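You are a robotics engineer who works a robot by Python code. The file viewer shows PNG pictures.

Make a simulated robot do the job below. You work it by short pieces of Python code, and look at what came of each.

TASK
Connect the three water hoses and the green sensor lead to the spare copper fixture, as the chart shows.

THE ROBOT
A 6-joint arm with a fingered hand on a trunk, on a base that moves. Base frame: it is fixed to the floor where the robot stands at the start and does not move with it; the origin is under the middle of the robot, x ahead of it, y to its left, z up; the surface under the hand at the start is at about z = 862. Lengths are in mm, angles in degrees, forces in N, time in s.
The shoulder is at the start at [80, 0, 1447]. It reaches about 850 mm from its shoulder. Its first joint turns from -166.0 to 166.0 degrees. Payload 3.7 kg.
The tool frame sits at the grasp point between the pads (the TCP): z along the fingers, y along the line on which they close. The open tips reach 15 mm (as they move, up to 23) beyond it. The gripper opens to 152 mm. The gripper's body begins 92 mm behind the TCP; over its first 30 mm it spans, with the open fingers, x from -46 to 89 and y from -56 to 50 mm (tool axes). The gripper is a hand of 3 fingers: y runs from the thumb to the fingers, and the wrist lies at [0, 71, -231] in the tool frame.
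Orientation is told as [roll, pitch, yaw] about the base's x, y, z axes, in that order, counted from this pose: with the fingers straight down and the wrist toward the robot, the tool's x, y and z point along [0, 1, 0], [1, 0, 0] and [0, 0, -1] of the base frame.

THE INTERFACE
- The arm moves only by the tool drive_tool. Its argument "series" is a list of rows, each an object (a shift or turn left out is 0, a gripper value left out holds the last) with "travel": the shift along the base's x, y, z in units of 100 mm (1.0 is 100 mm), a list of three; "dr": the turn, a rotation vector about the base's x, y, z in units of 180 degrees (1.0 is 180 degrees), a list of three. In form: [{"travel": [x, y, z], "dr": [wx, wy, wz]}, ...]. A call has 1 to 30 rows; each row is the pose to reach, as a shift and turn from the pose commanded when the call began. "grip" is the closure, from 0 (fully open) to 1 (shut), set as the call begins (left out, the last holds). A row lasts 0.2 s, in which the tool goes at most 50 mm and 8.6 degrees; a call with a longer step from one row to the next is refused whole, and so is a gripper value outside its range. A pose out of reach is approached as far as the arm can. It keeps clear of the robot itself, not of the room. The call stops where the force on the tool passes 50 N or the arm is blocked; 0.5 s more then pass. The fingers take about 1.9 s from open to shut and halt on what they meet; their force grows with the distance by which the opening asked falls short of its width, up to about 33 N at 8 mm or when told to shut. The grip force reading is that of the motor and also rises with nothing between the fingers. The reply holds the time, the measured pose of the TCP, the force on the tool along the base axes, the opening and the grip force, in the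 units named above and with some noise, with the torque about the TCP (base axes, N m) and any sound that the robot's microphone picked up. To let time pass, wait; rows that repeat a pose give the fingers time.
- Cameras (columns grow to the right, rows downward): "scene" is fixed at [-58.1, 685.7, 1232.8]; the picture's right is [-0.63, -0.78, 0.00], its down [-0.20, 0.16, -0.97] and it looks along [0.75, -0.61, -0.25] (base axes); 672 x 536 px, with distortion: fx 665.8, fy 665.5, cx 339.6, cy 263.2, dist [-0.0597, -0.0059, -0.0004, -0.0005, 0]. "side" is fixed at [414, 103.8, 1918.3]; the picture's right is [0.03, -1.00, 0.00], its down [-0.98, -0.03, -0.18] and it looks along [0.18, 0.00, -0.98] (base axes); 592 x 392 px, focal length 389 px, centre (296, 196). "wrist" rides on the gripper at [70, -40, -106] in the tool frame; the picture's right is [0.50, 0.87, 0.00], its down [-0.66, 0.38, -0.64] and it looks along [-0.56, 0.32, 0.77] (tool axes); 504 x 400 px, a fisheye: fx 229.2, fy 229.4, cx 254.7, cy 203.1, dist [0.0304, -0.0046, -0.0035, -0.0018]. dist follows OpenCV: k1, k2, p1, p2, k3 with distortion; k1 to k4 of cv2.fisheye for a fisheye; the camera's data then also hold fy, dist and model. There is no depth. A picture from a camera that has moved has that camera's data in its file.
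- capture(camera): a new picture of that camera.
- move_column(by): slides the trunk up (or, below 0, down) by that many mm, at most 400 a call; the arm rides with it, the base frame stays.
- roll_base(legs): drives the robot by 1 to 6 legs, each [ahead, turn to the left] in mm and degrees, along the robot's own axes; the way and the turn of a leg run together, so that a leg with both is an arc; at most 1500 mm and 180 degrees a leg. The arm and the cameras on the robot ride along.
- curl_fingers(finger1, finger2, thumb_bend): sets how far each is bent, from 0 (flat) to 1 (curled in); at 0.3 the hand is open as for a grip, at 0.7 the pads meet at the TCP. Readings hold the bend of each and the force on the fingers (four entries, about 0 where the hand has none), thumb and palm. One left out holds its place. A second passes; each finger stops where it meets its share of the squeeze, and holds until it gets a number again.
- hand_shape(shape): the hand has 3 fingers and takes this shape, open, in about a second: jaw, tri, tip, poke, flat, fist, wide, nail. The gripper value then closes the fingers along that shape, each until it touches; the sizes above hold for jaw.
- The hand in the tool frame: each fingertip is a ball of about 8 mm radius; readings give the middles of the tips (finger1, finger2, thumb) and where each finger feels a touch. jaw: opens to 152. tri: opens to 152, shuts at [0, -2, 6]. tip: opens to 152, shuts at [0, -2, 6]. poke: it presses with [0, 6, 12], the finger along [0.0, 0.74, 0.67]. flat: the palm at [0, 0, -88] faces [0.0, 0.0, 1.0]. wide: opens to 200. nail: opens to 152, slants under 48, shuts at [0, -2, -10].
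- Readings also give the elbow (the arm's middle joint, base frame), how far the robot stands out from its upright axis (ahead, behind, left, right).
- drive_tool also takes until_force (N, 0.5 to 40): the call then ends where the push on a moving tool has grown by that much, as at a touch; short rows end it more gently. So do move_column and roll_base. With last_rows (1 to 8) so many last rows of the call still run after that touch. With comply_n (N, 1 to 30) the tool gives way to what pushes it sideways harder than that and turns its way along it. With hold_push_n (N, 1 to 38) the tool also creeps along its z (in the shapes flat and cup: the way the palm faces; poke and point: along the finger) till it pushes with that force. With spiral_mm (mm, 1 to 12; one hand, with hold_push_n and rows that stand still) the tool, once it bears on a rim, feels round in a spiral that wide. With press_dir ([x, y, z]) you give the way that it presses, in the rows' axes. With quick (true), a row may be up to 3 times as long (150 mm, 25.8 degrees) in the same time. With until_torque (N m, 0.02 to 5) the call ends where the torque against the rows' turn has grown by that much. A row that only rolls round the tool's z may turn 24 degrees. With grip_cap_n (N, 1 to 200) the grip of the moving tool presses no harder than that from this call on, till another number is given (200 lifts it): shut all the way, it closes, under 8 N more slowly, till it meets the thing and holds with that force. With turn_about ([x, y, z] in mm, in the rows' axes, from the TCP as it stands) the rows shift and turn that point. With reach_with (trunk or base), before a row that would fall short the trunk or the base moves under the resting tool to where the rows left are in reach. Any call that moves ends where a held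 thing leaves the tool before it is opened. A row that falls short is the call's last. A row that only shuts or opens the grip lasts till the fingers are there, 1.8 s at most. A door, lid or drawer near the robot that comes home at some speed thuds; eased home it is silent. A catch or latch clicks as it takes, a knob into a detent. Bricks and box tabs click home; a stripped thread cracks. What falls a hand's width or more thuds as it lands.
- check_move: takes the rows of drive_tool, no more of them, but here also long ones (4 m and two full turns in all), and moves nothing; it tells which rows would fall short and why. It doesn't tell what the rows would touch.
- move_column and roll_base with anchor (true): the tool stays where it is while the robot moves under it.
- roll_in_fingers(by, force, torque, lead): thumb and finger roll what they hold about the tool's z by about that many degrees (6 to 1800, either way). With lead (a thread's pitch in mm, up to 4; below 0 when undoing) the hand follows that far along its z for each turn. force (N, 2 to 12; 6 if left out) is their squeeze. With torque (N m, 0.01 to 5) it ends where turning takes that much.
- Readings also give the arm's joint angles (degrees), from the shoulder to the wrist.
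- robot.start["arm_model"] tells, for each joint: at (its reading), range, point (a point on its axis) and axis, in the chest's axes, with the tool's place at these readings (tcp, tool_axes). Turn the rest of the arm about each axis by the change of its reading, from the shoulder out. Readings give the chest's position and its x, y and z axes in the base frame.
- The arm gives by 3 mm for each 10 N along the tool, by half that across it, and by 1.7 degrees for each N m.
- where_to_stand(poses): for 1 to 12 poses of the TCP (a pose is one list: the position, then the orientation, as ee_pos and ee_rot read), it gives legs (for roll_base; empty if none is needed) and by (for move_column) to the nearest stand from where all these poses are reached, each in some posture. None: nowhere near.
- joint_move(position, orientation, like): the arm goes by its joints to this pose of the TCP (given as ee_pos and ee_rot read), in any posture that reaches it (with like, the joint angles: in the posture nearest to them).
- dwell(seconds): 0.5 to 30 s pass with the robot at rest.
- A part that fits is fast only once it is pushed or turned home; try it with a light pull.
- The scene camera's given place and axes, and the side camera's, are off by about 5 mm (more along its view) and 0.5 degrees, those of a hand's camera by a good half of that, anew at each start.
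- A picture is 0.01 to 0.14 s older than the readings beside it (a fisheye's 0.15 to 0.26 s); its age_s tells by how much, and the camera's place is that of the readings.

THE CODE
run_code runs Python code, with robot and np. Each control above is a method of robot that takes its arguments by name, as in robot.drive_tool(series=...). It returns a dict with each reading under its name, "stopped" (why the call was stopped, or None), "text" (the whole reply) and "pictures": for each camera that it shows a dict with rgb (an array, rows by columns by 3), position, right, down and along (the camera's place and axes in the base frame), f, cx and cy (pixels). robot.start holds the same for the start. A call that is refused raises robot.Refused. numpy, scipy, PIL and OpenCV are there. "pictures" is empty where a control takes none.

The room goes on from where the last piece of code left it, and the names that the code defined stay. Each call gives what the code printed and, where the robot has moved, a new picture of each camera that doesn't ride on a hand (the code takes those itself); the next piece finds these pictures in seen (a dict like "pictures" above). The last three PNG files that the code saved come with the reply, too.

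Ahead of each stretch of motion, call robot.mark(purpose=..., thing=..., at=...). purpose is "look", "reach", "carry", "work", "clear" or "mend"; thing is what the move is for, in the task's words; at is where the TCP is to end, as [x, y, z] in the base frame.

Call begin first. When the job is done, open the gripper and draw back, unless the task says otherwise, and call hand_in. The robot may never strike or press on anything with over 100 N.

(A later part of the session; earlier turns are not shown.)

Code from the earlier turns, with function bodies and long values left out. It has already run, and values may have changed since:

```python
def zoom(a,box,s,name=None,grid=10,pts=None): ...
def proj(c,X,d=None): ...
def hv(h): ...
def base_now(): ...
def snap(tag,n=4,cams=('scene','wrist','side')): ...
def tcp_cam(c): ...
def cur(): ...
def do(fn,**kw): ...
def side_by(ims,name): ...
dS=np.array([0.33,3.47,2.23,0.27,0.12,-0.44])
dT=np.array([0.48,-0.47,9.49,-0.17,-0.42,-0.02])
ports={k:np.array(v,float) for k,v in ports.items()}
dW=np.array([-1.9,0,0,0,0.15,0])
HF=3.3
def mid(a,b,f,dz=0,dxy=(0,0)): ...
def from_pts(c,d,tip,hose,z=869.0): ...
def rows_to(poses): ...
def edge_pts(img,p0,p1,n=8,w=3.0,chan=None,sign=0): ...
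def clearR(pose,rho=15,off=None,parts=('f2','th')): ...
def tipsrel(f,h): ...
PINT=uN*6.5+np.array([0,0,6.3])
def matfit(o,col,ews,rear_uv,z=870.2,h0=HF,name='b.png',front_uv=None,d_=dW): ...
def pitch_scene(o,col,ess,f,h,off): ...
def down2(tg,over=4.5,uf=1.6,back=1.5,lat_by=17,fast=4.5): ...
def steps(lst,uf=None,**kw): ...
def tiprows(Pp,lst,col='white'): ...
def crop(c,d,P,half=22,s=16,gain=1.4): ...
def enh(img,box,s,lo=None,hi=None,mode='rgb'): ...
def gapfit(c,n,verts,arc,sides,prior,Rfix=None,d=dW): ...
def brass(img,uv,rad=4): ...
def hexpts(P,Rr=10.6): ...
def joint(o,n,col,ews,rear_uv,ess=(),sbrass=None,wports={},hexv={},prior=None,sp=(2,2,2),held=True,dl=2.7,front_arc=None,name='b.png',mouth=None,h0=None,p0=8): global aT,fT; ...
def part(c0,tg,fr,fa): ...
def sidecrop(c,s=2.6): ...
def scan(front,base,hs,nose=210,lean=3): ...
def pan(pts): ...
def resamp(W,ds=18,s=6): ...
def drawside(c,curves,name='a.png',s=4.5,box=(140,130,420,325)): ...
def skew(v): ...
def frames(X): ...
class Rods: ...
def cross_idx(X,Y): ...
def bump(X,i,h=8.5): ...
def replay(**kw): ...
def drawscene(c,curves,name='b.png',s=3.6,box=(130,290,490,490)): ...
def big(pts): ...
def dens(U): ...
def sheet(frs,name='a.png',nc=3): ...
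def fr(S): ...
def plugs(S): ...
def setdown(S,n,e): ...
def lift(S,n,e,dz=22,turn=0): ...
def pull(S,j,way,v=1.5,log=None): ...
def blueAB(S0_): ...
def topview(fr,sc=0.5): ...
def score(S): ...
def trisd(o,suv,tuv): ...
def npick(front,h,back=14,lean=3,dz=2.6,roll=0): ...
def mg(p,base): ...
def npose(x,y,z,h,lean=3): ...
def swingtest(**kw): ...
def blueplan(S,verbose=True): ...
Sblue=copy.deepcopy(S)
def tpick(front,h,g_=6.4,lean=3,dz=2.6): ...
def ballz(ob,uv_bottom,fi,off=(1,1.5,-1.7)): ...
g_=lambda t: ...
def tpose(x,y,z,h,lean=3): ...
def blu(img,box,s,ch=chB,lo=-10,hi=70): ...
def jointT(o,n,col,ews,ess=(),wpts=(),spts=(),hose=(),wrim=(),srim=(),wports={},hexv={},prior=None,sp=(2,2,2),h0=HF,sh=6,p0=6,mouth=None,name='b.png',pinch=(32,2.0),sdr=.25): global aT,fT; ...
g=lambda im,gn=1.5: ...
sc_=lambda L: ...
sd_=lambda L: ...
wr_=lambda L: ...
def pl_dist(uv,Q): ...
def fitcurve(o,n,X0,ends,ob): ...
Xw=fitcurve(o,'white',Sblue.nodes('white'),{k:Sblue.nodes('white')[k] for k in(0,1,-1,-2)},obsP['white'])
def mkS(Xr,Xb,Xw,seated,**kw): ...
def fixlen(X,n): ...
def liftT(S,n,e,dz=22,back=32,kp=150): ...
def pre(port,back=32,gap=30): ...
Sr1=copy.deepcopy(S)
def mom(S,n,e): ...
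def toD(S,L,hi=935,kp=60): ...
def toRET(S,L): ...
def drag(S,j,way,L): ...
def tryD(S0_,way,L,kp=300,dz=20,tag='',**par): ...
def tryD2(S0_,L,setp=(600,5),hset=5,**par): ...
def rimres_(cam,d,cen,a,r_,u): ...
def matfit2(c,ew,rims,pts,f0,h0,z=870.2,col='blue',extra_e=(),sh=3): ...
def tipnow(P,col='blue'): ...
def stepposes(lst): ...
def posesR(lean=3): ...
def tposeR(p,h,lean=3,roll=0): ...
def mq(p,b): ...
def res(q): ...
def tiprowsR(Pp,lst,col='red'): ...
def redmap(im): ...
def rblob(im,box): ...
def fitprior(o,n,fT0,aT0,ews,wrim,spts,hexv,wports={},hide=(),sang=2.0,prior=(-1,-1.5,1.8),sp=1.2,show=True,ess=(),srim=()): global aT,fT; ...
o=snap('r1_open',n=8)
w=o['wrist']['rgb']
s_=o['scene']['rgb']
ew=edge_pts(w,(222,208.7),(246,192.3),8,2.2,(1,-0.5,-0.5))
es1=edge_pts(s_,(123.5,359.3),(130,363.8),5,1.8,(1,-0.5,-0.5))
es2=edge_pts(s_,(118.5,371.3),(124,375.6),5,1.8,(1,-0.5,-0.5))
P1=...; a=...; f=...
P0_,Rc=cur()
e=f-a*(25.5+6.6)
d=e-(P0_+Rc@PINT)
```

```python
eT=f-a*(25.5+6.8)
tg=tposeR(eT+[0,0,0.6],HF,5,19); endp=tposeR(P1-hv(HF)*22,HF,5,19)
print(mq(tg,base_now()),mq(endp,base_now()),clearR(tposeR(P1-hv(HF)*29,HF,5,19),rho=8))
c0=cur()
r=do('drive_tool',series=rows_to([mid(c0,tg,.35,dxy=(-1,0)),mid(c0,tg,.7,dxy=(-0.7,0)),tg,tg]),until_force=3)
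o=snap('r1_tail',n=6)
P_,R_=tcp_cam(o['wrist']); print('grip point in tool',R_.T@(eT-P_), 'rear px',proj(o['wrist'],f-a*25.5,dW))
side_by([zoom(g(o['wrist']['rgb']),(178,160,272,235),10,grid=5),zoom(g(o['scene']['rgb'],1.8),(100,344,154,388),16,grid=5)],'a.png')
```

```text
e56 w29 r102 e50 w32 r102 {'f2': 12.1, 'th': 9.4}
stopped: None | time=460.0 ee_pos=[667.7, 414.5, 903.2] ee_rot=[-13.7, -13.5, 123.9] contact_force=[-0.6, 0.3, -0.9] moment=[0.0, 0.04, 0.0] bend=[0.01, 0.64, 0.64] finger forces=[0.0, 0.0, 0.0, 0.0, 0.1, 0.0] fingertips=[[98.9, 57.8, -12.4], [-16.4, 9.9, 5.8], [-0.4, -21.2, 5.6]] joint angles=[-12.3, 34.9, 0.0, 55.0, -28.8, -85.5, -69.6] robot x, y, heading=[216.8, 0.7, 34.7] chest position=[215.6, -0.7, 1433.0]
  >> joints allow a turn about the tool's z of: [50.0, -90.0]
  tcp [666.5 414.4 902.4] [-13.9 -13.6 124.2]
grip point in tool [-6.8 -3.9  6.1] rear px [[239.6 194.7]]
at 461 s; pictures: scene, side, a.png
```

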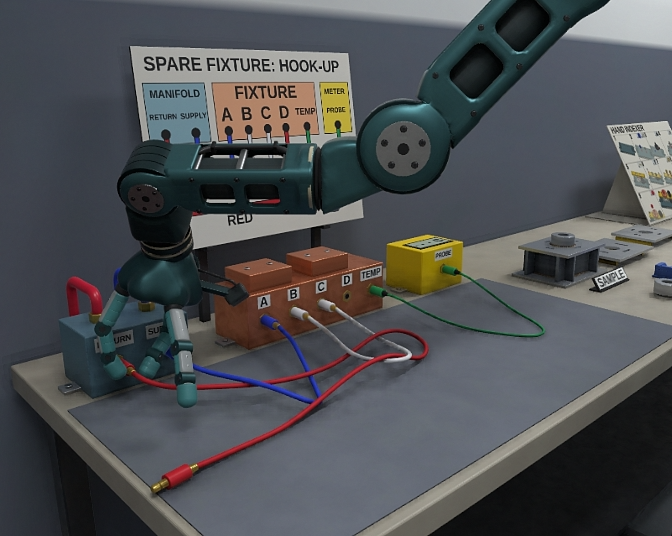

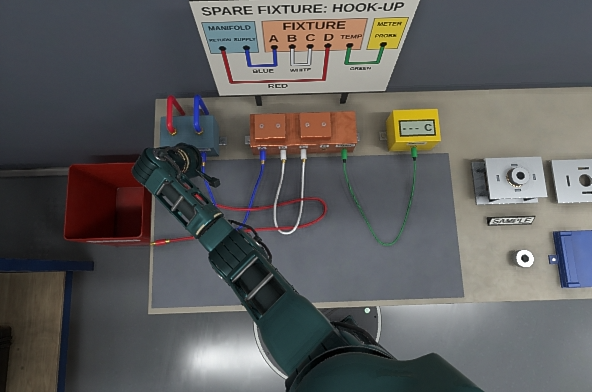

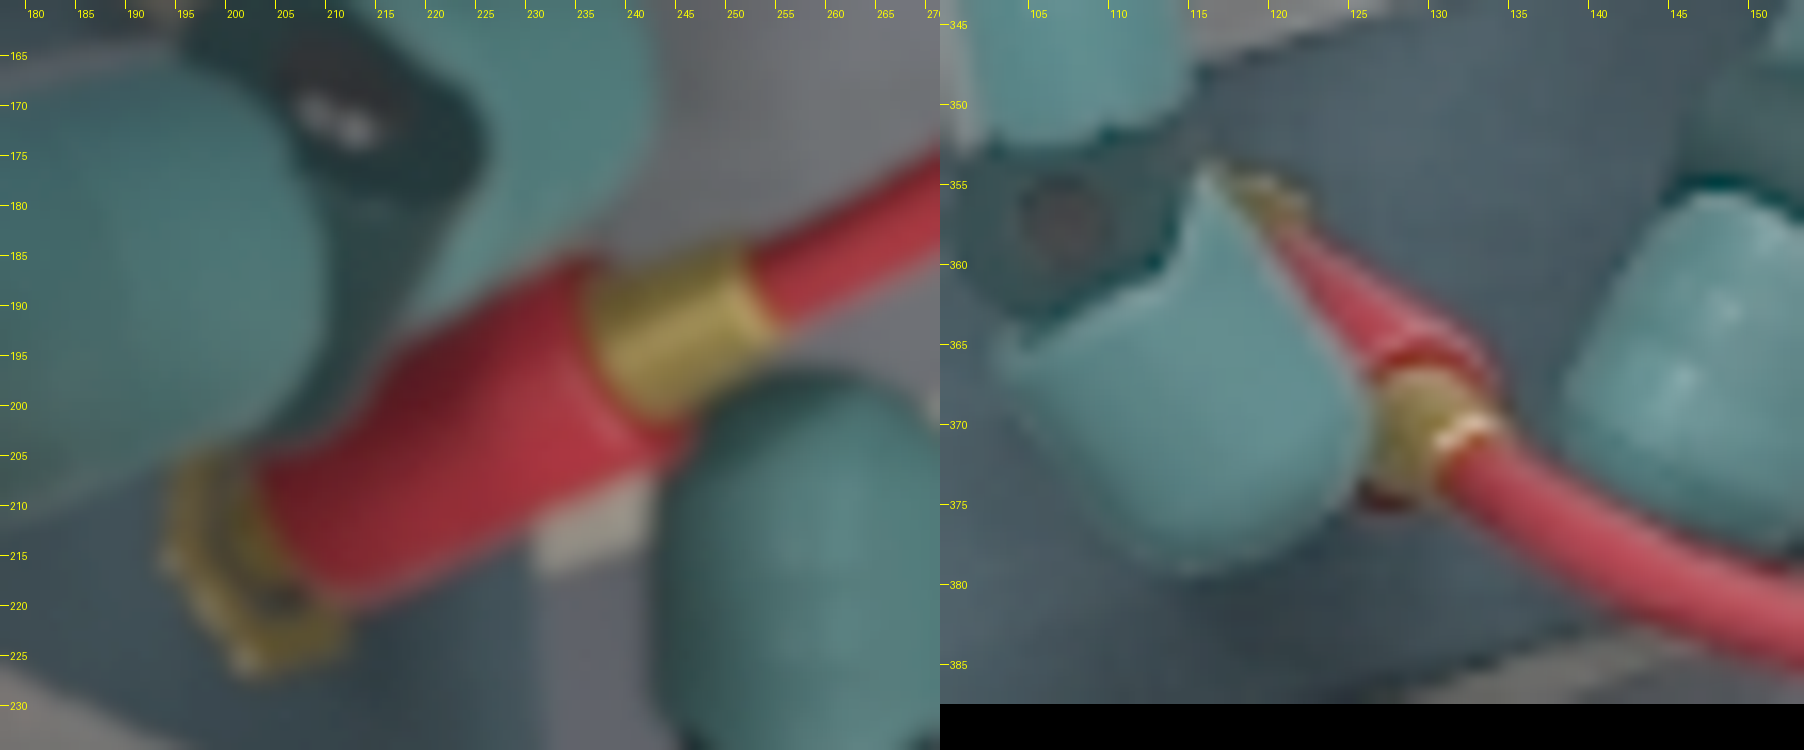

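```python
r=do('curl_fingers',finger2=0.695,thumb_bend=0.695)
P_,R_=cur(); fT=R_.T@(f-P_); aT=R_.T@a
robot.mark(purpose='work',thing='push red hose plug home in RETURN',at=(cur()[0]+hv(HF)*9).round(0).tolist())
r=steps([(1.5,0.4,0.9),(3.5,0.7,1.7),(5.5,0.9,2.2),(8,1.0,2.5),(10.5,1.1,2.7),(12.5,1.1,2.8)])
print([l for l in r['text'].split('\n') if 'heard' in l])
o=snap('r1_push2',n=6)
side_by([zoom(g(o['wrist']['rgb']),(178,160,272,235),10,grid=5),zoom(g(o['scene']['rgb'],1.8),(100,344,154,388),16,grid=5)],'a.png'); tipnow(P1,'red')
```

```text
stopped: None | time=461.7 ee_pos=[668.4, 414.8, 903.7] ee_rot=[-13.8, -13.5, 123.8] contact_force=[1.9, 1.8, 2.6] mean force=[0.42, 1.16, 1.24] moment=[0.0, -0.03, 0.01] bend=[0.01, 0.67, 0.69] finger forces=[0.0, 7.5, 0.1, 0.0, 6.7, 0.0] fingertips=[[98.9, 57.8, -12.4], [-9.9, 6.3, 7.4], [0.0, -11.3, 6.7]] joint angles=[-12.3, 35.0, 0.0, 55.0, -28.8, -85.5, -69.5] robot x, y, heading=[216.9, 0.7, 34.7] chest position=[215.8, -0.4, 1433.0]
  >> touch: [-, [-7.7, -0.7, 7.9], [-3.2, -5.5, 7.2]]
  tcp [667.2 414.6 903.6] [-14.1 -13.6 124.1]
stopped: None | time=463.4 ee_pos=[670.3, 416.3, 905.3] ee_rot=[-12.9, -13.8, 124.2] contact_force=[-12.2, -0.3, -0.7] moment=[-0.01, 0.03, 0.05] bend=[0.01, 0.68, 0.69] finger forces=[0.1, 7.3, 0.1, 0.0, 5.5, 0.0] fingertips=[[98.9, 57.8, -12.4], [-10.9, 5.6, 6.8], [-0.3, -11.4, 5.7]] joint angles=[-11.6, 36.8, 0.0, 51.8, -28.2, -84.5, -70.5] robot x, y, heading=[216.7, 0.6, 34.7] chest position=[209.8, -0.2, 1432.4]
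  >> touch: [-, [-10.8, 0.7, 6.5], [-3.3, -5.8, 7.2]]
  >> joints allow a turn about the tool's z of: [40.0, -90.0]
  tcp [670.9 415.2 905.8] [-13.1 -13.9 124.5]
[]
head 5.7 pitch 3.5 tip [13.8  1.1  2.1] tail [-0.8 -0.7]
at 464 s; pictures: scene, side, a.png
```

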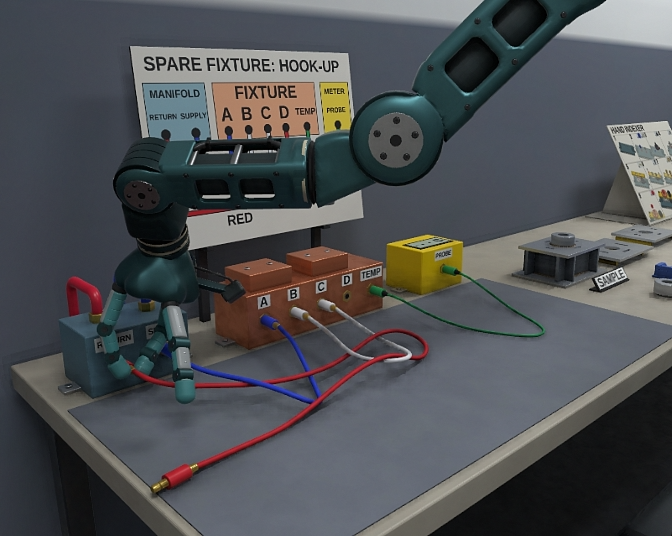

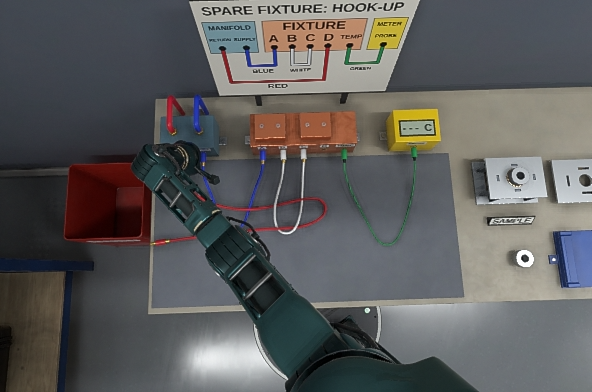

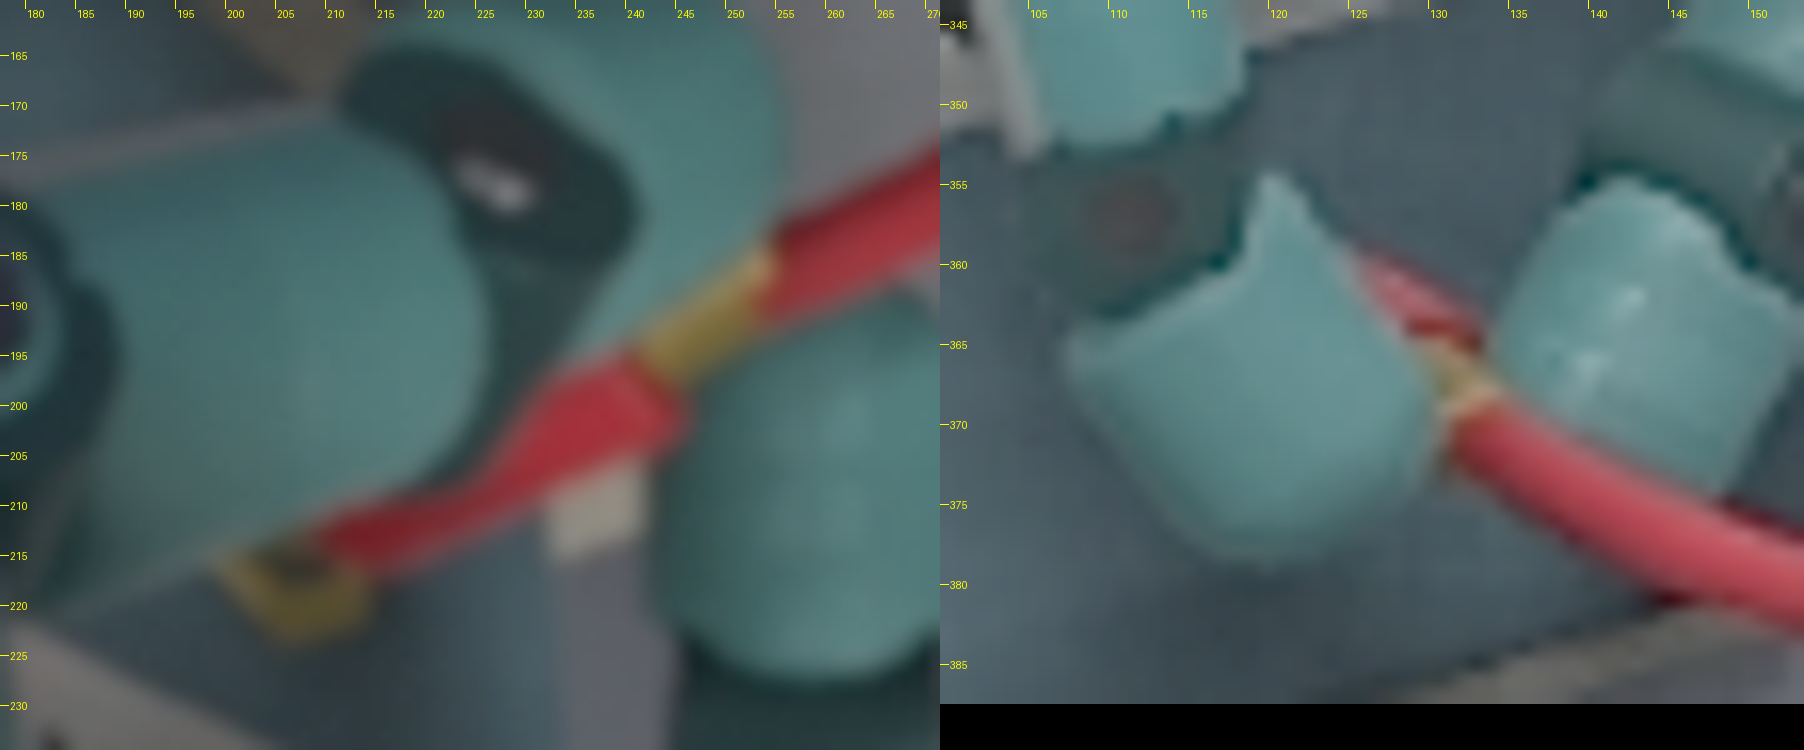

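```python
r=steps([(1.5,0.5,0),(3.2,1.0,0),(5,1.4,0),(6.5,1.7,0),(7.5,1.8,0)])
print([l for l in r['text'].split('\n') if 'heard' in l])
o=snap('r1_push3',n=6)
side_by([zoom(g(o['wrist']['rgb']),(178,160,272,235),10,grid=5),zoom(g(o['scene']['rgb'],1.8),(100,344,154,388),16,grid=5)],'a.png'); tipnow(P1,'red')
```

```text
stopped: None | time=464.9 ee_pos=[677.6, 418.4, 903.2] ee_rot=[-12.8, -13.9, 124.2] contact_force=[-16.9, -1.6, 1.9] moment=[0.0, 0.07, 0.06] bend=[0.01, 0.68, 0.68] finger forces=[0.0, 15.0, 0.1, 0.1, 12.3, 0.0] fingertips=[[98.9, 57.8, -12.4], [-9.8, 4.8, 7.3], [-0.3, -11.4, 5.7]] joint angles=[-11.3, 38.8, 0.0, 47.7, -28.2, -82.5, -69.8] robot x, y, heading=[216.8, 0.7, 34.7] chest position=[211.2, -0.9, 1432.4]
  >> touch: [-, [-10.3, 0.9, 7.0], [-3.8, -8.3, 5.7]]
  >> joints allow a turn about the tool's z of: [30.0, -90.0]
  >> heard: snap
  tcp [678.3 417.7 904.7] [-13.  -13.9 124.5]
['heard: snap']
head 5.8 pitch 3.3 tip [21.3  3.3  0.9] tail [ 1.3 -1.8]
at 465 s; pictures: scene, side, a.png
```

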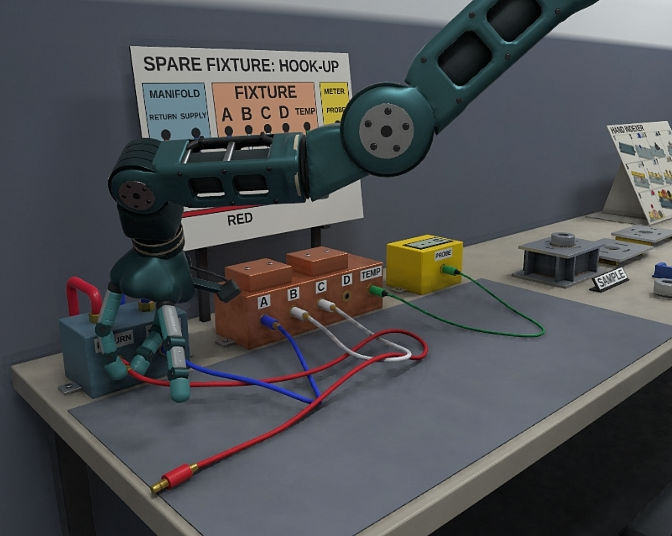

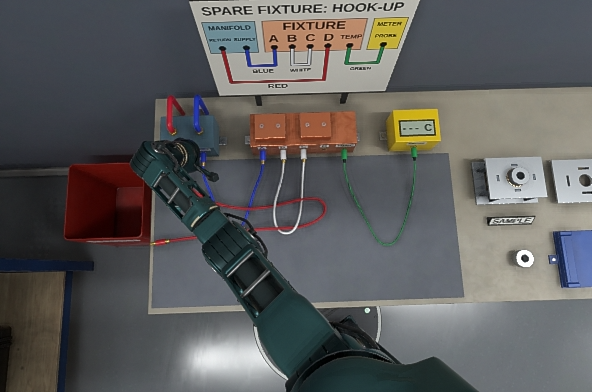

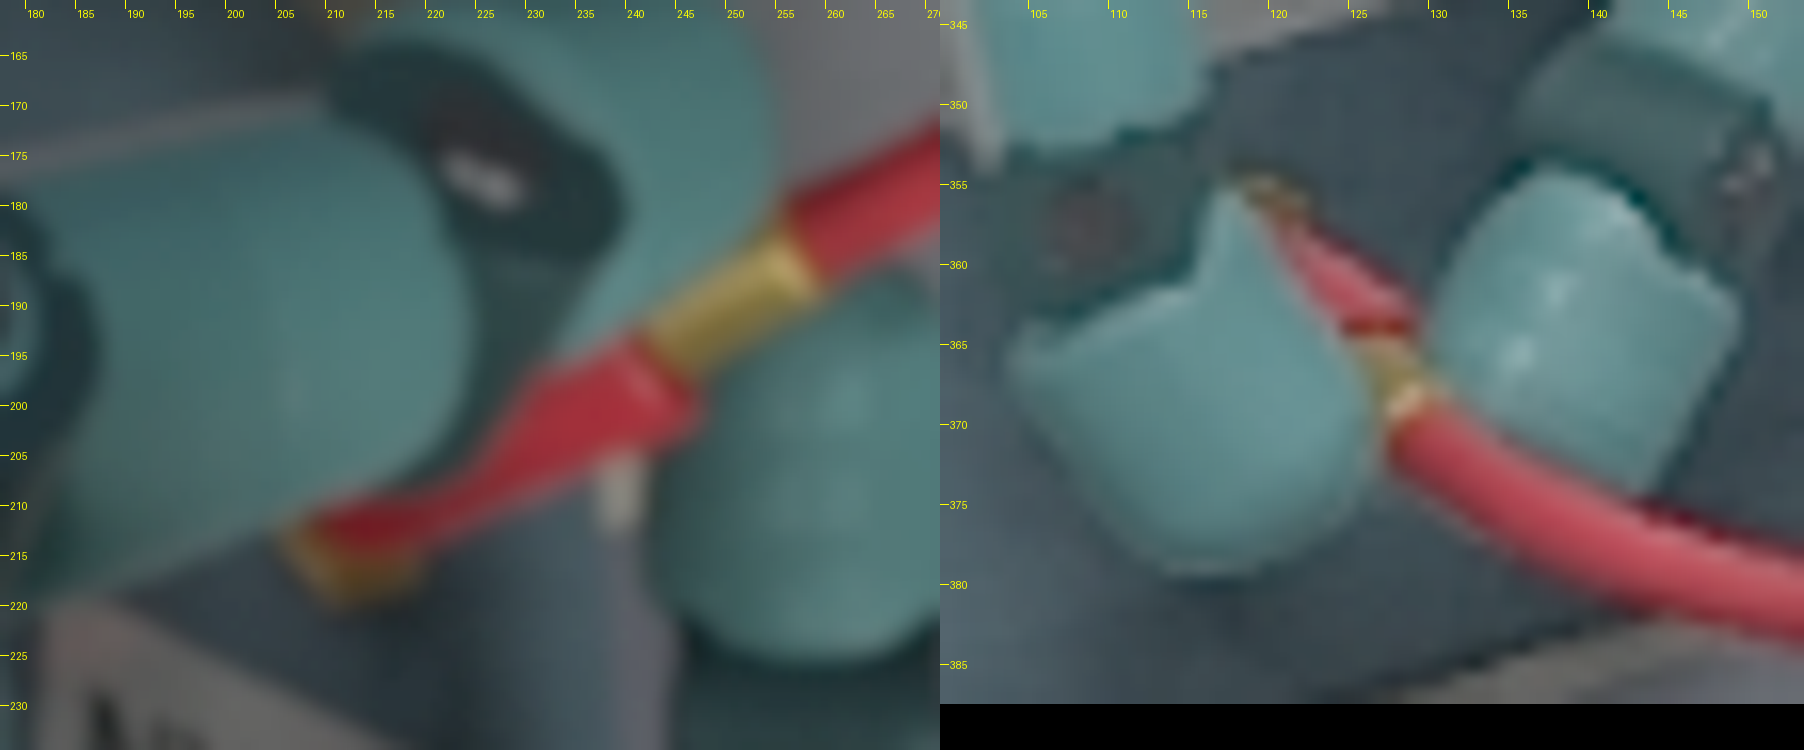

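```python
robot.mark(purpose='work',thing='light pull on red hose plug in RETURN',at=(cur()[0]-hv(HF)*6).round(0).tolist())
r=steps([(-3.5,-0.4,0),(-7,-0.8,0),(-10,-1.1,-0.2),(-13,-1.3,-0.4),(-15,-1.4,-0.5),(-15,-1.4,-0.5),(-15,-1.4,-0.5)])
o=snap('r1_pull',n=6); s2=o['scene']['rgb']
robot.mark(purpose='clear',thing='red hose plug in RETURN',at=(cur()[0]+np.array([-20,0,30])).round(0).tolist())
r=do('curl_fingers',finger2=0.632,thumb_bend=0.632)
o=snap('r1_done',n=8)
side_by([zoom(g(o['wrist']['rgb']),(178,160,272,235),10,grid=5),zoom(g(o['scene']['rgb'],1.8),(100,344,154,388),16,grid=5)],'a.png')
zoom(g(o['scene']['rgb'],1.2),(110,300,460,510),5,'b.png',grid=20)
zoom(g(o['side']['rgb'],1.2),(140,140,360,270),8,'c.png',grid=10)
```

```text
stopped: None | time=466.7 ee_pos=[672.7, 416.5, 908.8] ee_rot=[-13.9, -13.6, 123.9] contact_force=[1.9, -1.0, 1.3] mean force=[2.77, -0.36, 0.27] moment=[0.04, -0.04, -0.02] bend=[0.01, 0.67, 0.68] finger forces=[0.1, 1.8, 0.1, 0.1, 2.3, 0.0] fingertips=[[98.9, 57.8, -12.4], [-11.1, 5.7, 8.1], [-0.3, -11.4, 5.7]] joint angles=[-11.9, 36.0, 0.0, 54.1, -28.7, -85.3, -70.0] robot x, y, heading=[216.8, 0.7, 34.7] chest position=[214.1, -0.6, 1432.7]
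  >> touch: [-, [-8.3, -0.1, 9.8], [-2.8, -6.3, 8.8]]
  >> joints allow a turn about the tool's z of: [50.0, -90.0]
  tcp [672.7 416.5 909.4] [-14.1 -13.7 124.3]
stopped: None | time=467.7 ee_pos=[672.0, 417.8, 907.3] ee_rot=[-13.7, -13.7, 124.1] contact_force=[-0.4, 0.1, -0.2] mean force=[0.72, -0.11, 0.51] moment=[0.0, -0.01, -0.03] bend=[0.01, 0.63, 0.62] finger forces=[0.1, 0.0, 0.0, 0.0, 0.0, 0.0] fingertips=[[98.9, 57.8, -12.4], [-19.3, 11.4, 5.7], [0.1, -21.7, 5.0]] joint angles=[-12.0, 35.9, 0.0, 54.0, -28.6, -85.2, -69.9] robot x, y, heading=[216.8, 0.7, 34.7] chest position=[214.2, -0.9, 1433.6]
  tcp [672.1 416.4 906.6] [-13.9 -13.8 124.5]
at 468 s; pictures: scene, side, a.png, b.png, c.png
```

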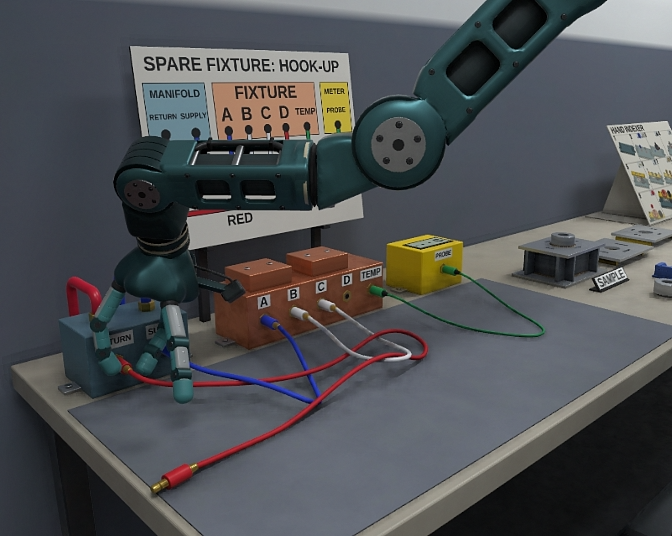

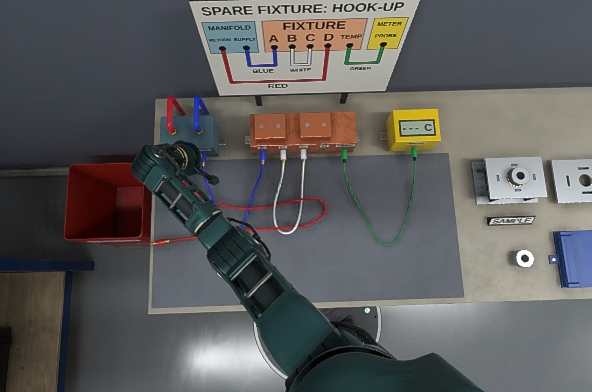

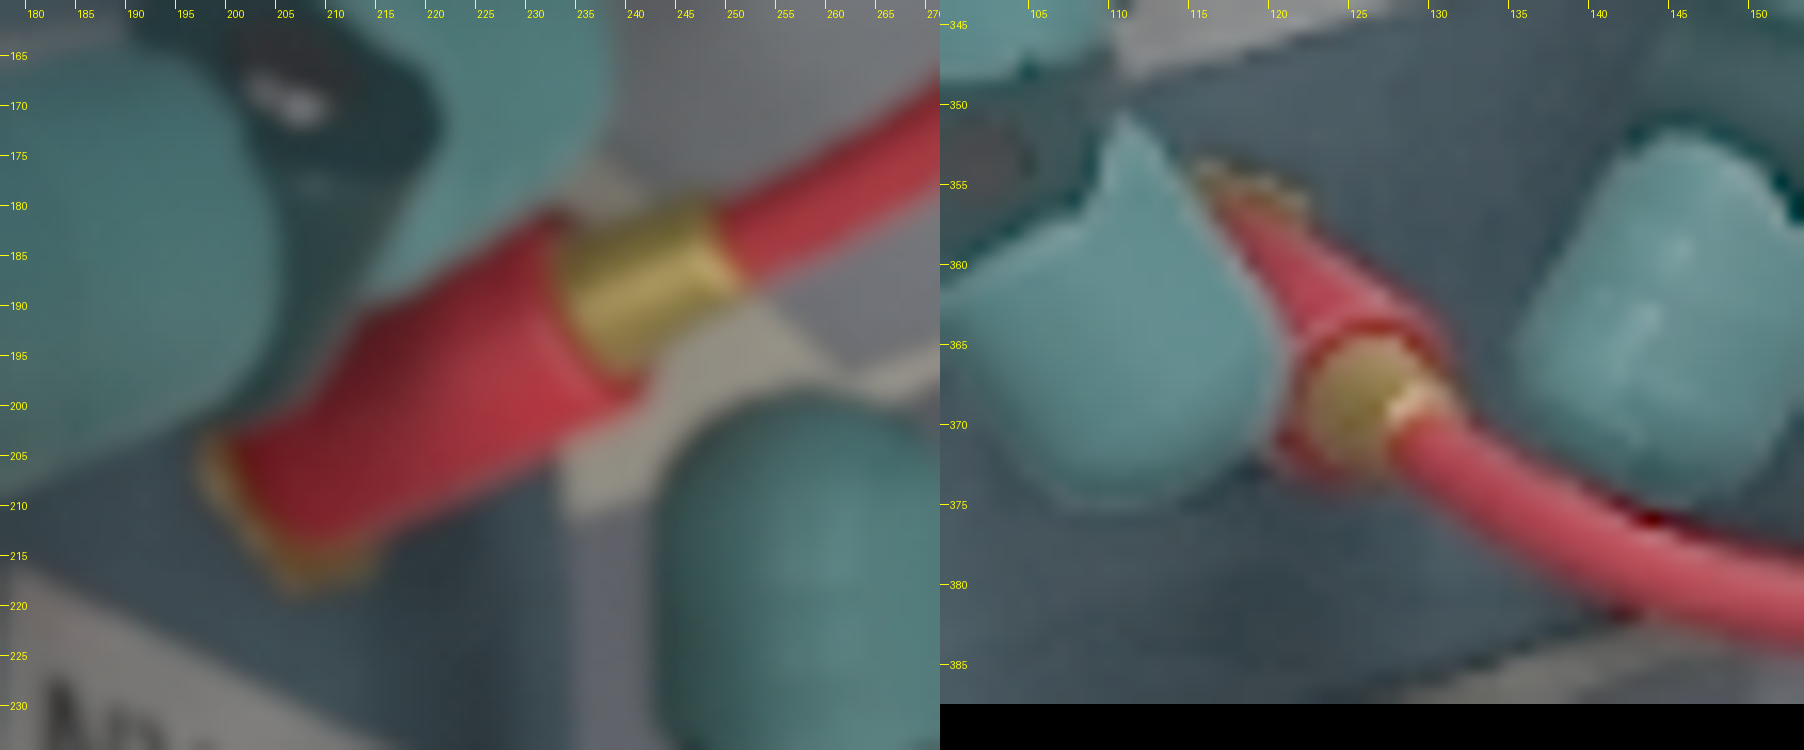

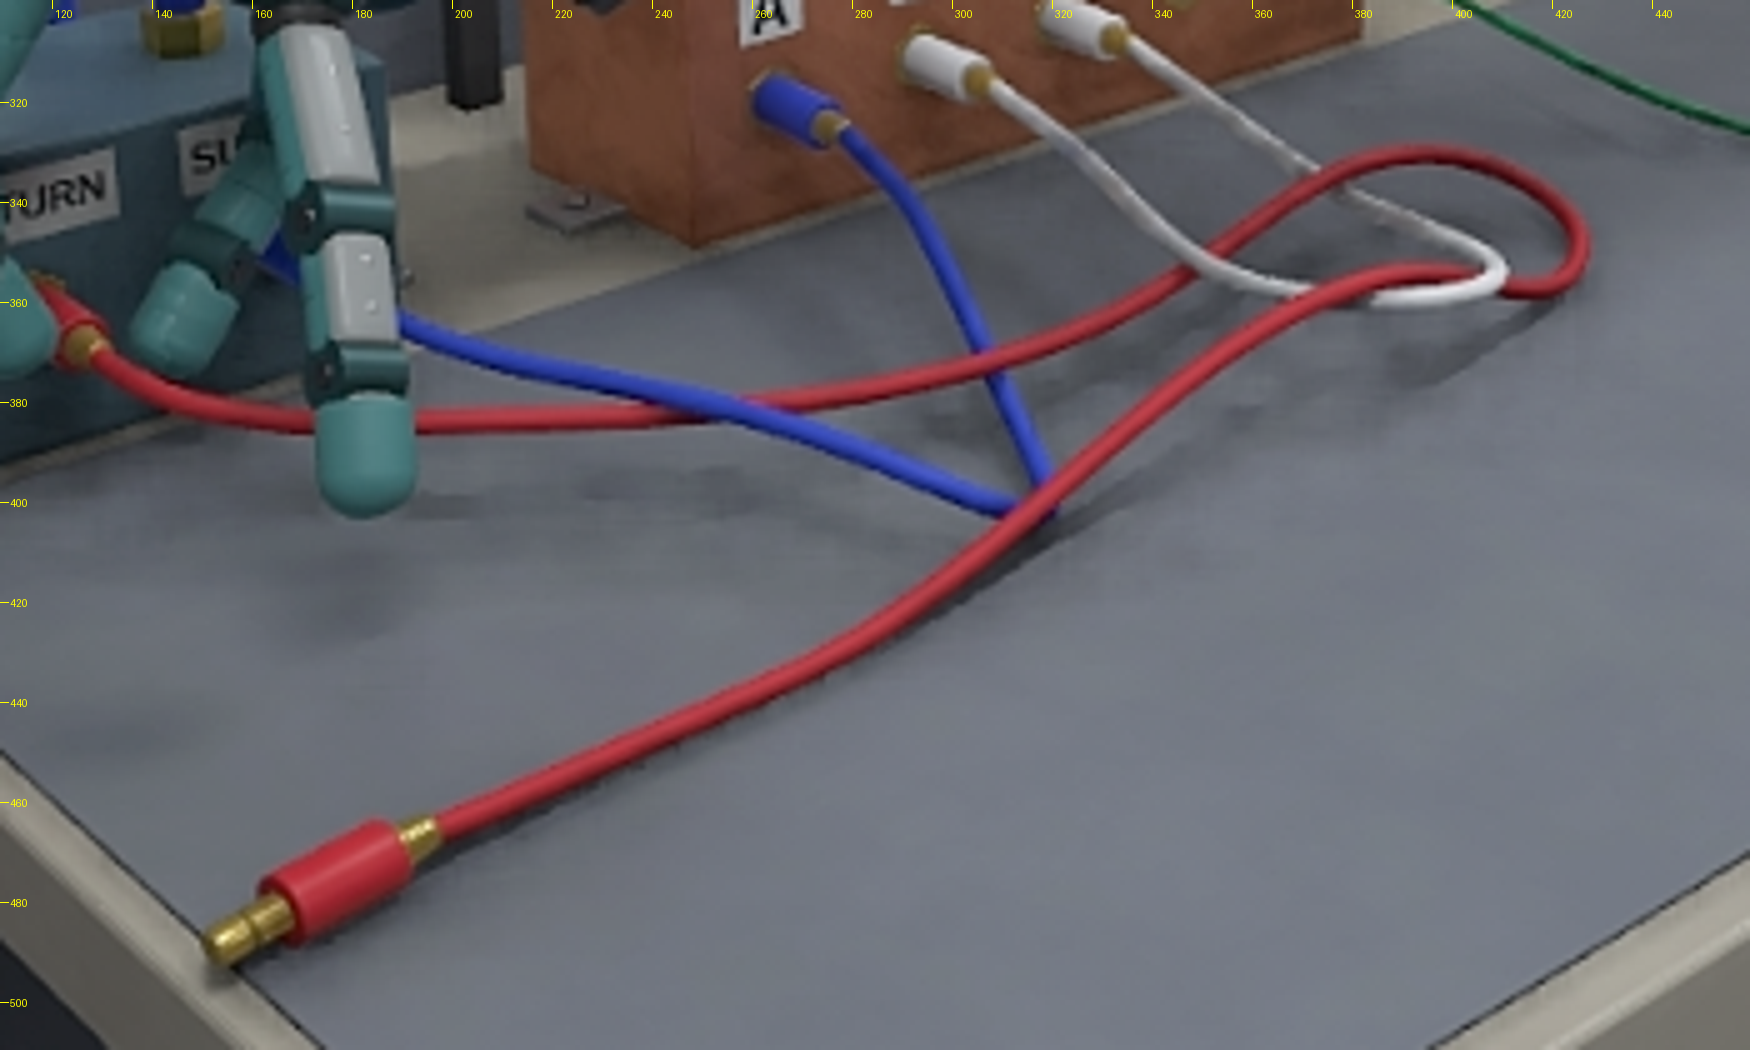

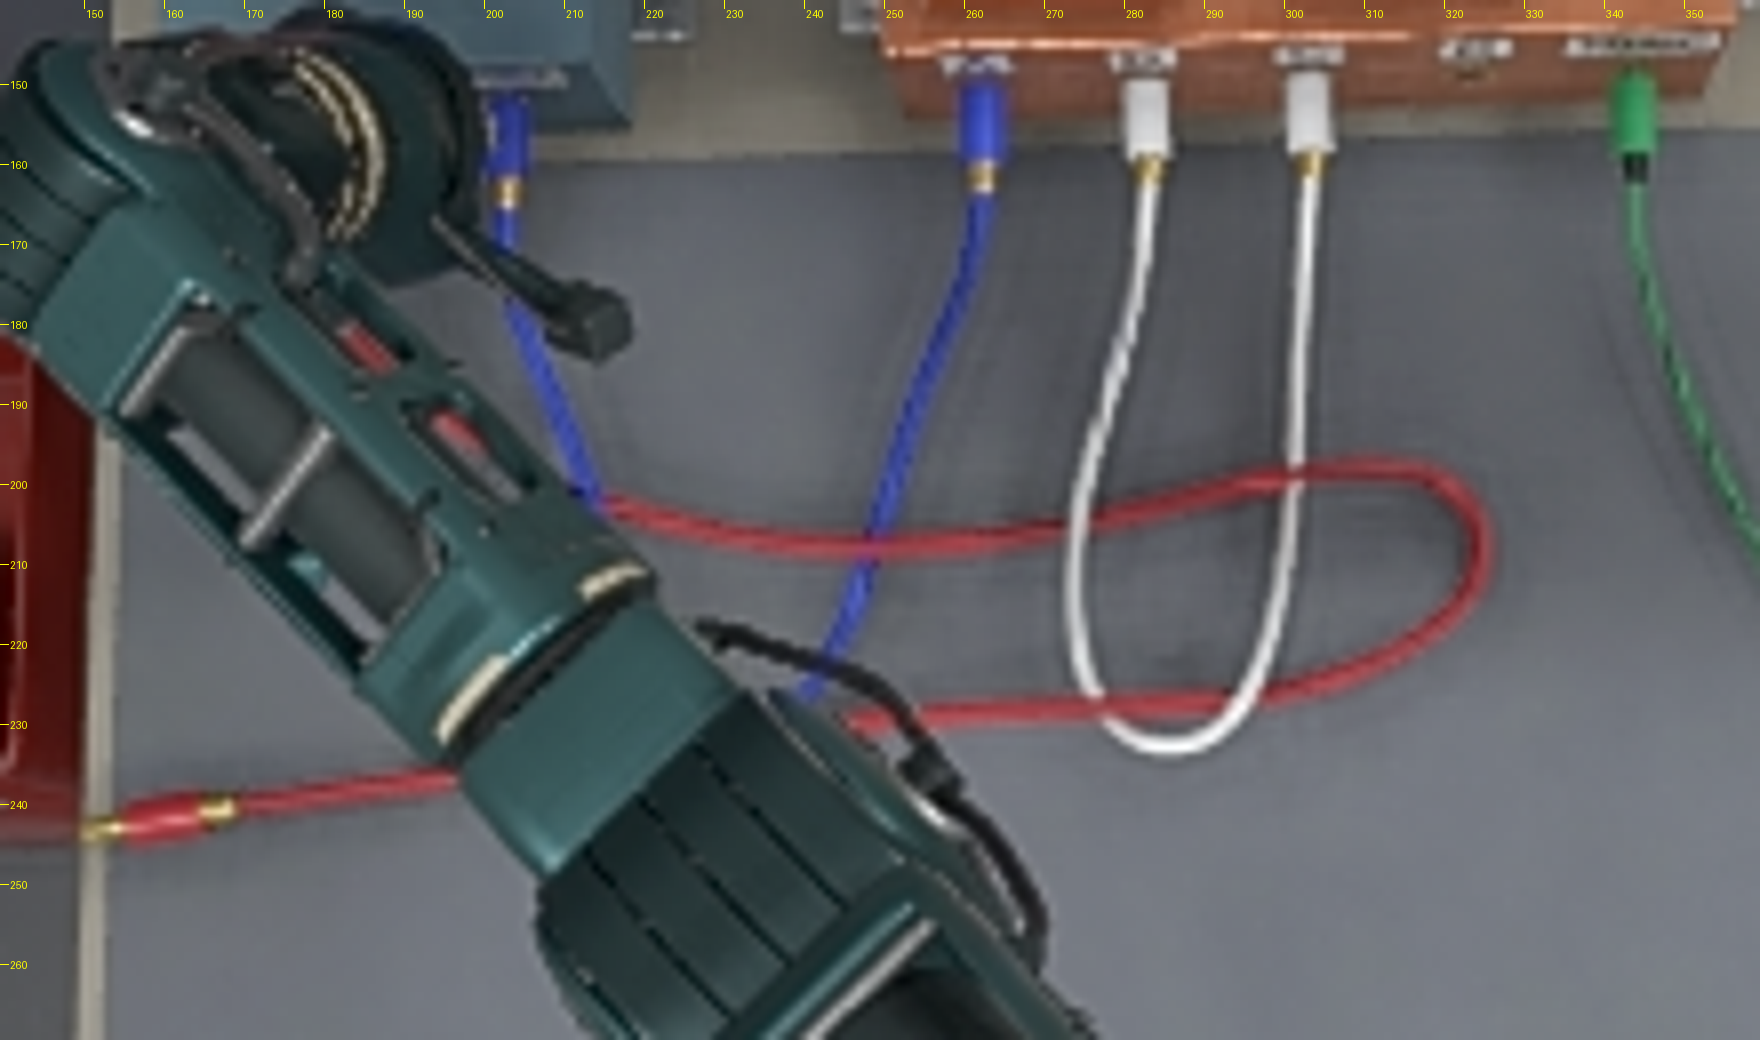

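```python
sc2=lambda L:np.array(L)/5.+[109.5,299.5]; sd2=lambda L:np.array(L)/8.+[139.5,139.5]
ob2={'red':{'scene':sc2([(100,355),(150,392),(220,412),(300,421),(450,421),(600,416),(700,410),(850,393),(980,365),(1100,323),(1200,262),(1300,187),(1380,156),(1440,154),(1520,180),(1570,222),(1578,255),(1550,285),(1510,287),(1440,273),(1380,277),(1300,303),(1200,370),(1100,455),(1030,512),(930,588),(820,658),(650,735),(440,828)]),
 'side':sd2([(375,360),(460,438),(620,506),(740,535),(870,545),(980,538),(1080,520),(1200,493),(1300,476),(1390,468),(1450,486),(1480,535),(1468,595),(1420,645),(1330,683),(1250,700),(1100,708),(980,715),(860,720),(450,778),(240,806)])},
 'white':{'scene':sc2([(990,87),(1060,140),(1130,205),(1200,262),(1280,290),(1380,298),(1460,291),(1500,270),(1470,245),(1400,215),(1320,175),(1230,110),(1130,42)]),
 'side':sd2([(1150,185),(1135,300),(1100,430),(1078,530),(1075,630),(1100,705),(1140,740),(1190,743),(1240,715),(1275,640),(1293,530),(1298,400),(1303,280),(1310,180)])},
 'blue':{'scene':sc2([(845,130),(905,195),(950,285),(985,360),(1020,430),(1047,485),(1045,512),(1000,507),(900,467),(800,428),(700,400),(600,380),(500,358),(400,322)]),
 'side':sd2([(983,195),(965,290),(920,400),(880,520),(845,620),(810,690),(507,210),(520,320),(560,420),(590,495)])}}
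fR2,hR2=from_pts(o['scene'],dS,(152.2,489.5),(196.8,465.6),869.6); from_pts(o['side'],dT,(149.5,243.4),(169,240.3),869.6)
Xr=fitcurve(o,'red',Sr1.nodes('red'),{0:ports['RET']+15*hv(HF),1:ports['RET']-36.5*hv(HF),-1:fR2+16*hv(hR2),-2:fR2-35.5*hv(hR2)},ob2['red'])
Xw=fitcurve(o,'white',Xw,{k:Sblue.nodes('white')[k] for k in(0,1,-1,-2)},ob2['white'])
Xb=fitcurve(o,'blue',Sr1.nodes('blue'),{k:Sr1.nodes('blue')[k] for k in(0,1,-1,-2)},ob2['blue'])
for X in (Xr,Xw,Xb): print(X.round(0).astype(int).tolist())
drawscene(o['scene'],[(Xr,'yellow'),(Xw,'cyan'),(Xb,'lime')],'b.png',box=(100,290,480,510))
```

```text
front [473.3 469.3 869.6] heading 101.8 length 52.7 tip to face 241.9
front [476.3 469.9 869.6] heading 100.6 length 51.7 tip to face 238.5
red cost 53.1 len 1012.0 1009.0
white cost 42.4 len 519.0 514.0
blue cost 42.5 len 507.0 500.0
[[731, 423, 899], [680, 420, 898], [662, 416, 896], [646, 408, 893], [631, 396, 892], [619, 383, 892], [608, 368, 891], [599, 352, 891], [592, 336, 889], [586, 318, 887], [582, 301, 885], [578, 283, 883], [576, 265, 881], [575, 247, 880], [575, 228, 878], [576, 210, 878], [578, 192, 878], [581, 174, 879], [584, 156, 881], [589, 139, 883], [593, 121, 885], [598, 104, 887], [603, 86, 887], [606, 68, 886], [606, 50, 883], [598, 35, 878], [585, 26, 873], [569, 26, 868], [554, 35, 865], [542, 49, 865], [534, 65, 868], [529, 82, 873], [526, 98, 880], [523, 115, 887], [522, 132, 894], [520, 150, 897], [519, 168, 898], [518, 186, 897], [516, 204, 893], [515, 221, 888], [512, 238, 882], [510, 256, 878], [507, 273, 873], [504, 291, 870], [500, 309, 867], [498, 327, 866], [495, 345, 865], [493, 363, 865], [491, 381, 866], [488, 399, 867], [485, 417, 869], [481, 435, 870], [470, 485, 870]]
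[[747, 140, 899], [696, 137, 898], [678, 139, 896], [660, 141, 894], [642, 145, 892], [625, 149, 890], [607, 153, 888], [590, 158, 888], [572, 161, 888], [554, 161, 889], [536, 158, 890], [521, 148, 891], [512, 133, 891], [512, 116, 889], [521, 102, 886], [536, 92, 884], [553, 87, 882], [572, 86, 881], [590, 86, 882], [608, 86, 883], [626, 86, 886], [644, 85, 890], [662, 84, 894], [680, 83, 897], [699, 83, 899], [750, 85, 899]]
[[744, 194, 899], [692, 193, 899], [674, 195, 897], [656, 199, 894], [639, 205, 890], [622, 211, 886], [605, 217, 881], [588, 223, 875], [571, 228, 870], [553, 233, 867], [536, 241, 865], [523, 252, 866], [517, 267, 872], [520, 282, 881], [530, 295, 889], [545, 304, 893], [562, 312, 895], [579, 318, 895], [596, 325, 894], [613, 332, 893], [630, 340, 893], [647, 346, 894], [665, 350, 896], [683, 352, 898], [735, 355, 899]]
at 468 s; pictures: b.png
```

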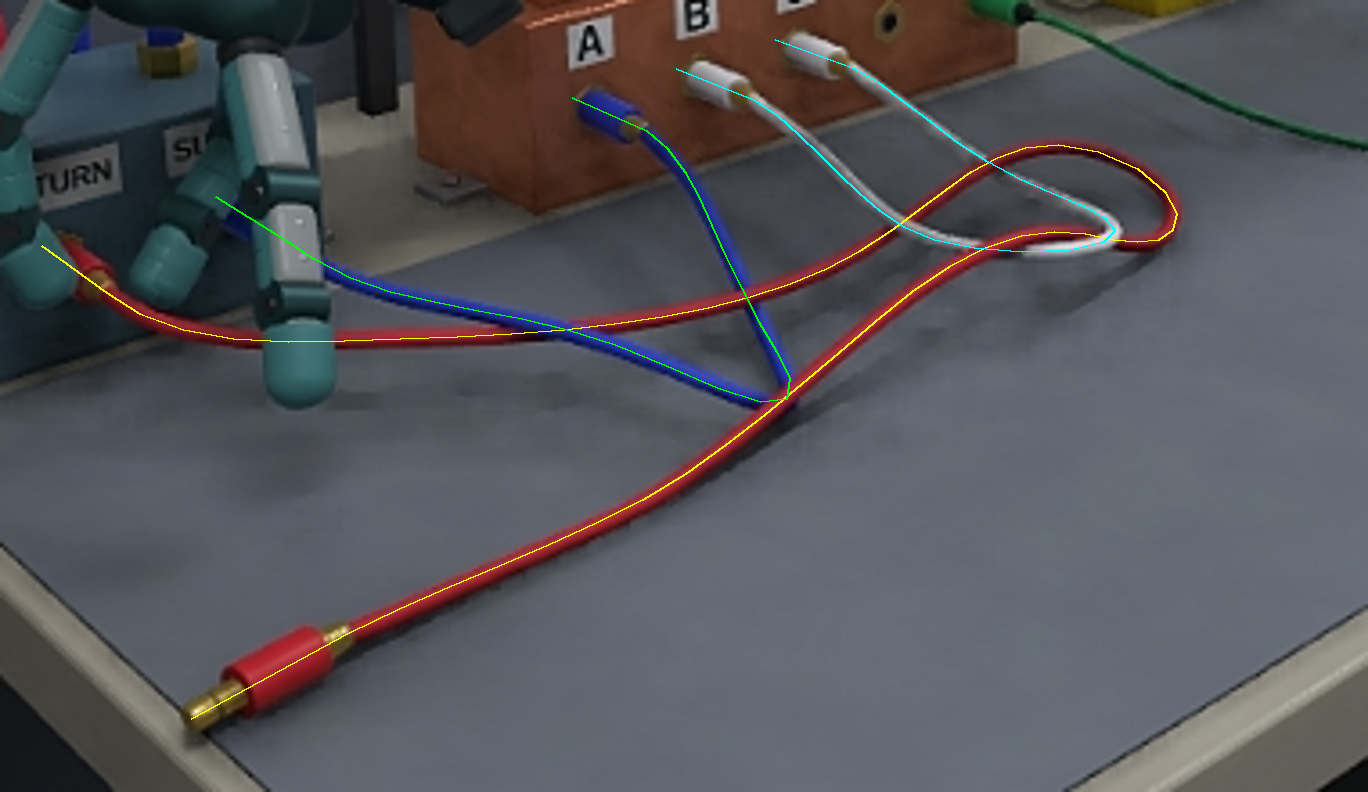

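```python
Xr2=Xr.copy(); Xw2=Xw.copy(); Xb2=Xb.copy()
Xr2[16:19,2]-=1; Xr2[21:24,2]+=np.array([3,4,3]); Xr2[35,2]+=1.5; Xr2[8:10,2]-=1
seated={('white',0):'B',('white',1):'C',('blue',0):'A',('blue',1):'SUP',('red',0):'RET'}
SS={}
for tag,kw in (('stiff',dict(mh=.8)),('soft',dict(EI=1000,GJ=700,mh=.8))):
    S=mkS(Xr2,Xb2,Xw2,seated,**kw); S.relax(80); plugs(S); SS[tag]=S
    print(tag,'dev',[np.linalg.norm(S.nodes(n)-X,axis=1).mean().round(1) for n,X in(('red',Xr),('white',Xw),('blue',Xb))])
wayR=[((455,330,895),70),((440,200,900),20),((465,80,905),-25),((525,-10,908),-20),((610,0,908),8)]
wayC=[((505,350,915),70),((540,250,935),25),((585,140,938),-20),((630,60,925),-20)]
L=[]
for tag in SS:
    tryD(SS[tag],wayR,L,tag=tag+' robot side'); tryD(SS[tag],wayC,L,tag=tag+' direct')
sheet(L,'a.png',3)
```

```text
b1 (728,194,899) h3 b2 (719,354,899) h4 r1 (715,422,899) h4 r2 (468,469,868) h101
stiff dev [np.float64(8.9), np.float64(8.0), np.float64(5.9)]
    b1 (728,194,899) h3 b2 (719,354,899) h3 r1 (715,422,899) h4 r2 (469,470,868) h103
soft dev [np.float64(8.3), np.float64(8.2), np.float64(6.5)]
stiff robot side
  at [455. 330. 895.] h 70: Myaw 12 (max 10) twist -0 F 0.41 (max 1.11) pitch 3
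  at [440. 200. 900.] h 20: Myaw -2 (max 8) twist -1 F 0.41 (max 0.44) pitch 4
  at [465.  80. 905.] h -25: Myaw 4 (max 7) twist -4 F 0.61 (max 0.63) pitch 1
  at [525. -10. 908.] h -20: Myaw -5 (max 17) twist -14 F 0.15 (max 0.67) pitch -5
  at [610.   0. 908.] h 8: Myaw -3 (max 4) twist -14 F 0.19 (max 0.17) pitch -3
  at [677.  26. 899.] h 3: Myaw 17 (max 11) twist -6 F 0.21 (max 0.18) pitch -4
   arch top 969 Myaw 21 Mpitch -40 hairpin [[641, 70, 898], [643, 53, 894], [640, 37, 887], [629, 27, 877], [613, 26, 869], [596, 31, 865]]
stiff direct
  at [505. 350. 915.] h 70: Myaw 16 (max 14) twist -1 F 0.43 (max 1.06) pitch 4
  at [540. 250. 935.] h 25: Myaw 15 (max 13) twist -2 F 0.42 (max 0.46) pitch 3
  at [585. 140. 938.] h -20: Myaw 17 (max 13) twist -3 F 0.41 (max 0.44) pitch 2
  at [630.  60. 925.] h -20: Myaw 29 (max 29) twist -5 F 0.41 (max 0.44) pitch -1
  at [677.  26. 899.] h 3: Myaw 37 (max 42) twist -6 F 0.39 (max 0.41) pitch -3
   arch top 955 Myaw 35 Mpitch -35 hairpin [[633, 62, 897], [633, 44, 893], [629, 29, 885], [617, 20, 876], [600, 22, 869], [584, 29, 865]]
soft robot side
  at [455. 330. 895.] h 70: Myaw 6 (max 6) twist 0 F 0.21 (max 2.43) pitch 3
  at [440. 200. 900.] h 20: Myaw 2 (max 3) twist -1 F 0.21 (max 0.29) pitch 3
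  at [465.  80. 905.] h -25: Myaw 7 (max 4) twist -2 F 0.31 (max 0.33) pitch 2
  at [525. -10. 908.] h -20: Myaw -5 (max 11) twist -8 F 0.10 (max 0.32) pitch -0
  at [610.   0. 908.] h 8: Myaw -0 (max 3) twist -7 F 0.07 (max 0.09) pitch 1
  at [677.  26. 899.] h 3: Myaw 9 (max 6) twist -4 F 0.10 (max 0.07) pitch 0
   arch top 944 Myaw 16 Mpitch -16 hairpin [[637, 65, 896], [638, 48, 892], [634, 32, 885], [622, 23, 875], [606, 24, 868], [589, 31, 864]]
soft direct
  at [505. 350. 915.] h 70: Myaw 9 (max 6) twist -0 F 0.23 (max 1.95) pitch 4
  at [540. 250. 935.] h 25: Myaw 9 (max 6) twist -1 F 0.20 (max 0.26) pitch 3
  at [585. 140. 938.] h -20: Myaw 10 (max 6) twist -2 F 0.19 (max 0.21) pitch 3
  at [630.  60. 925.] h -20: Myaw 16 (max 16) twist -2 F 0.20 (max 0.21) pitch 2
  at [677.  26. 899.] h 3: Myaw 21 (max 25) twist -1 F 0.21 (max 0.21) pitch 2
   arch top 907 Myaw 22 Mpitch -10 hairpin [[628, 60, 894], [628, 42, 890], [622, 26, 883], [609, 18, 875], [593, 21, 868], [577, 30, 864]]
at 468 s; pictures: a.png
```

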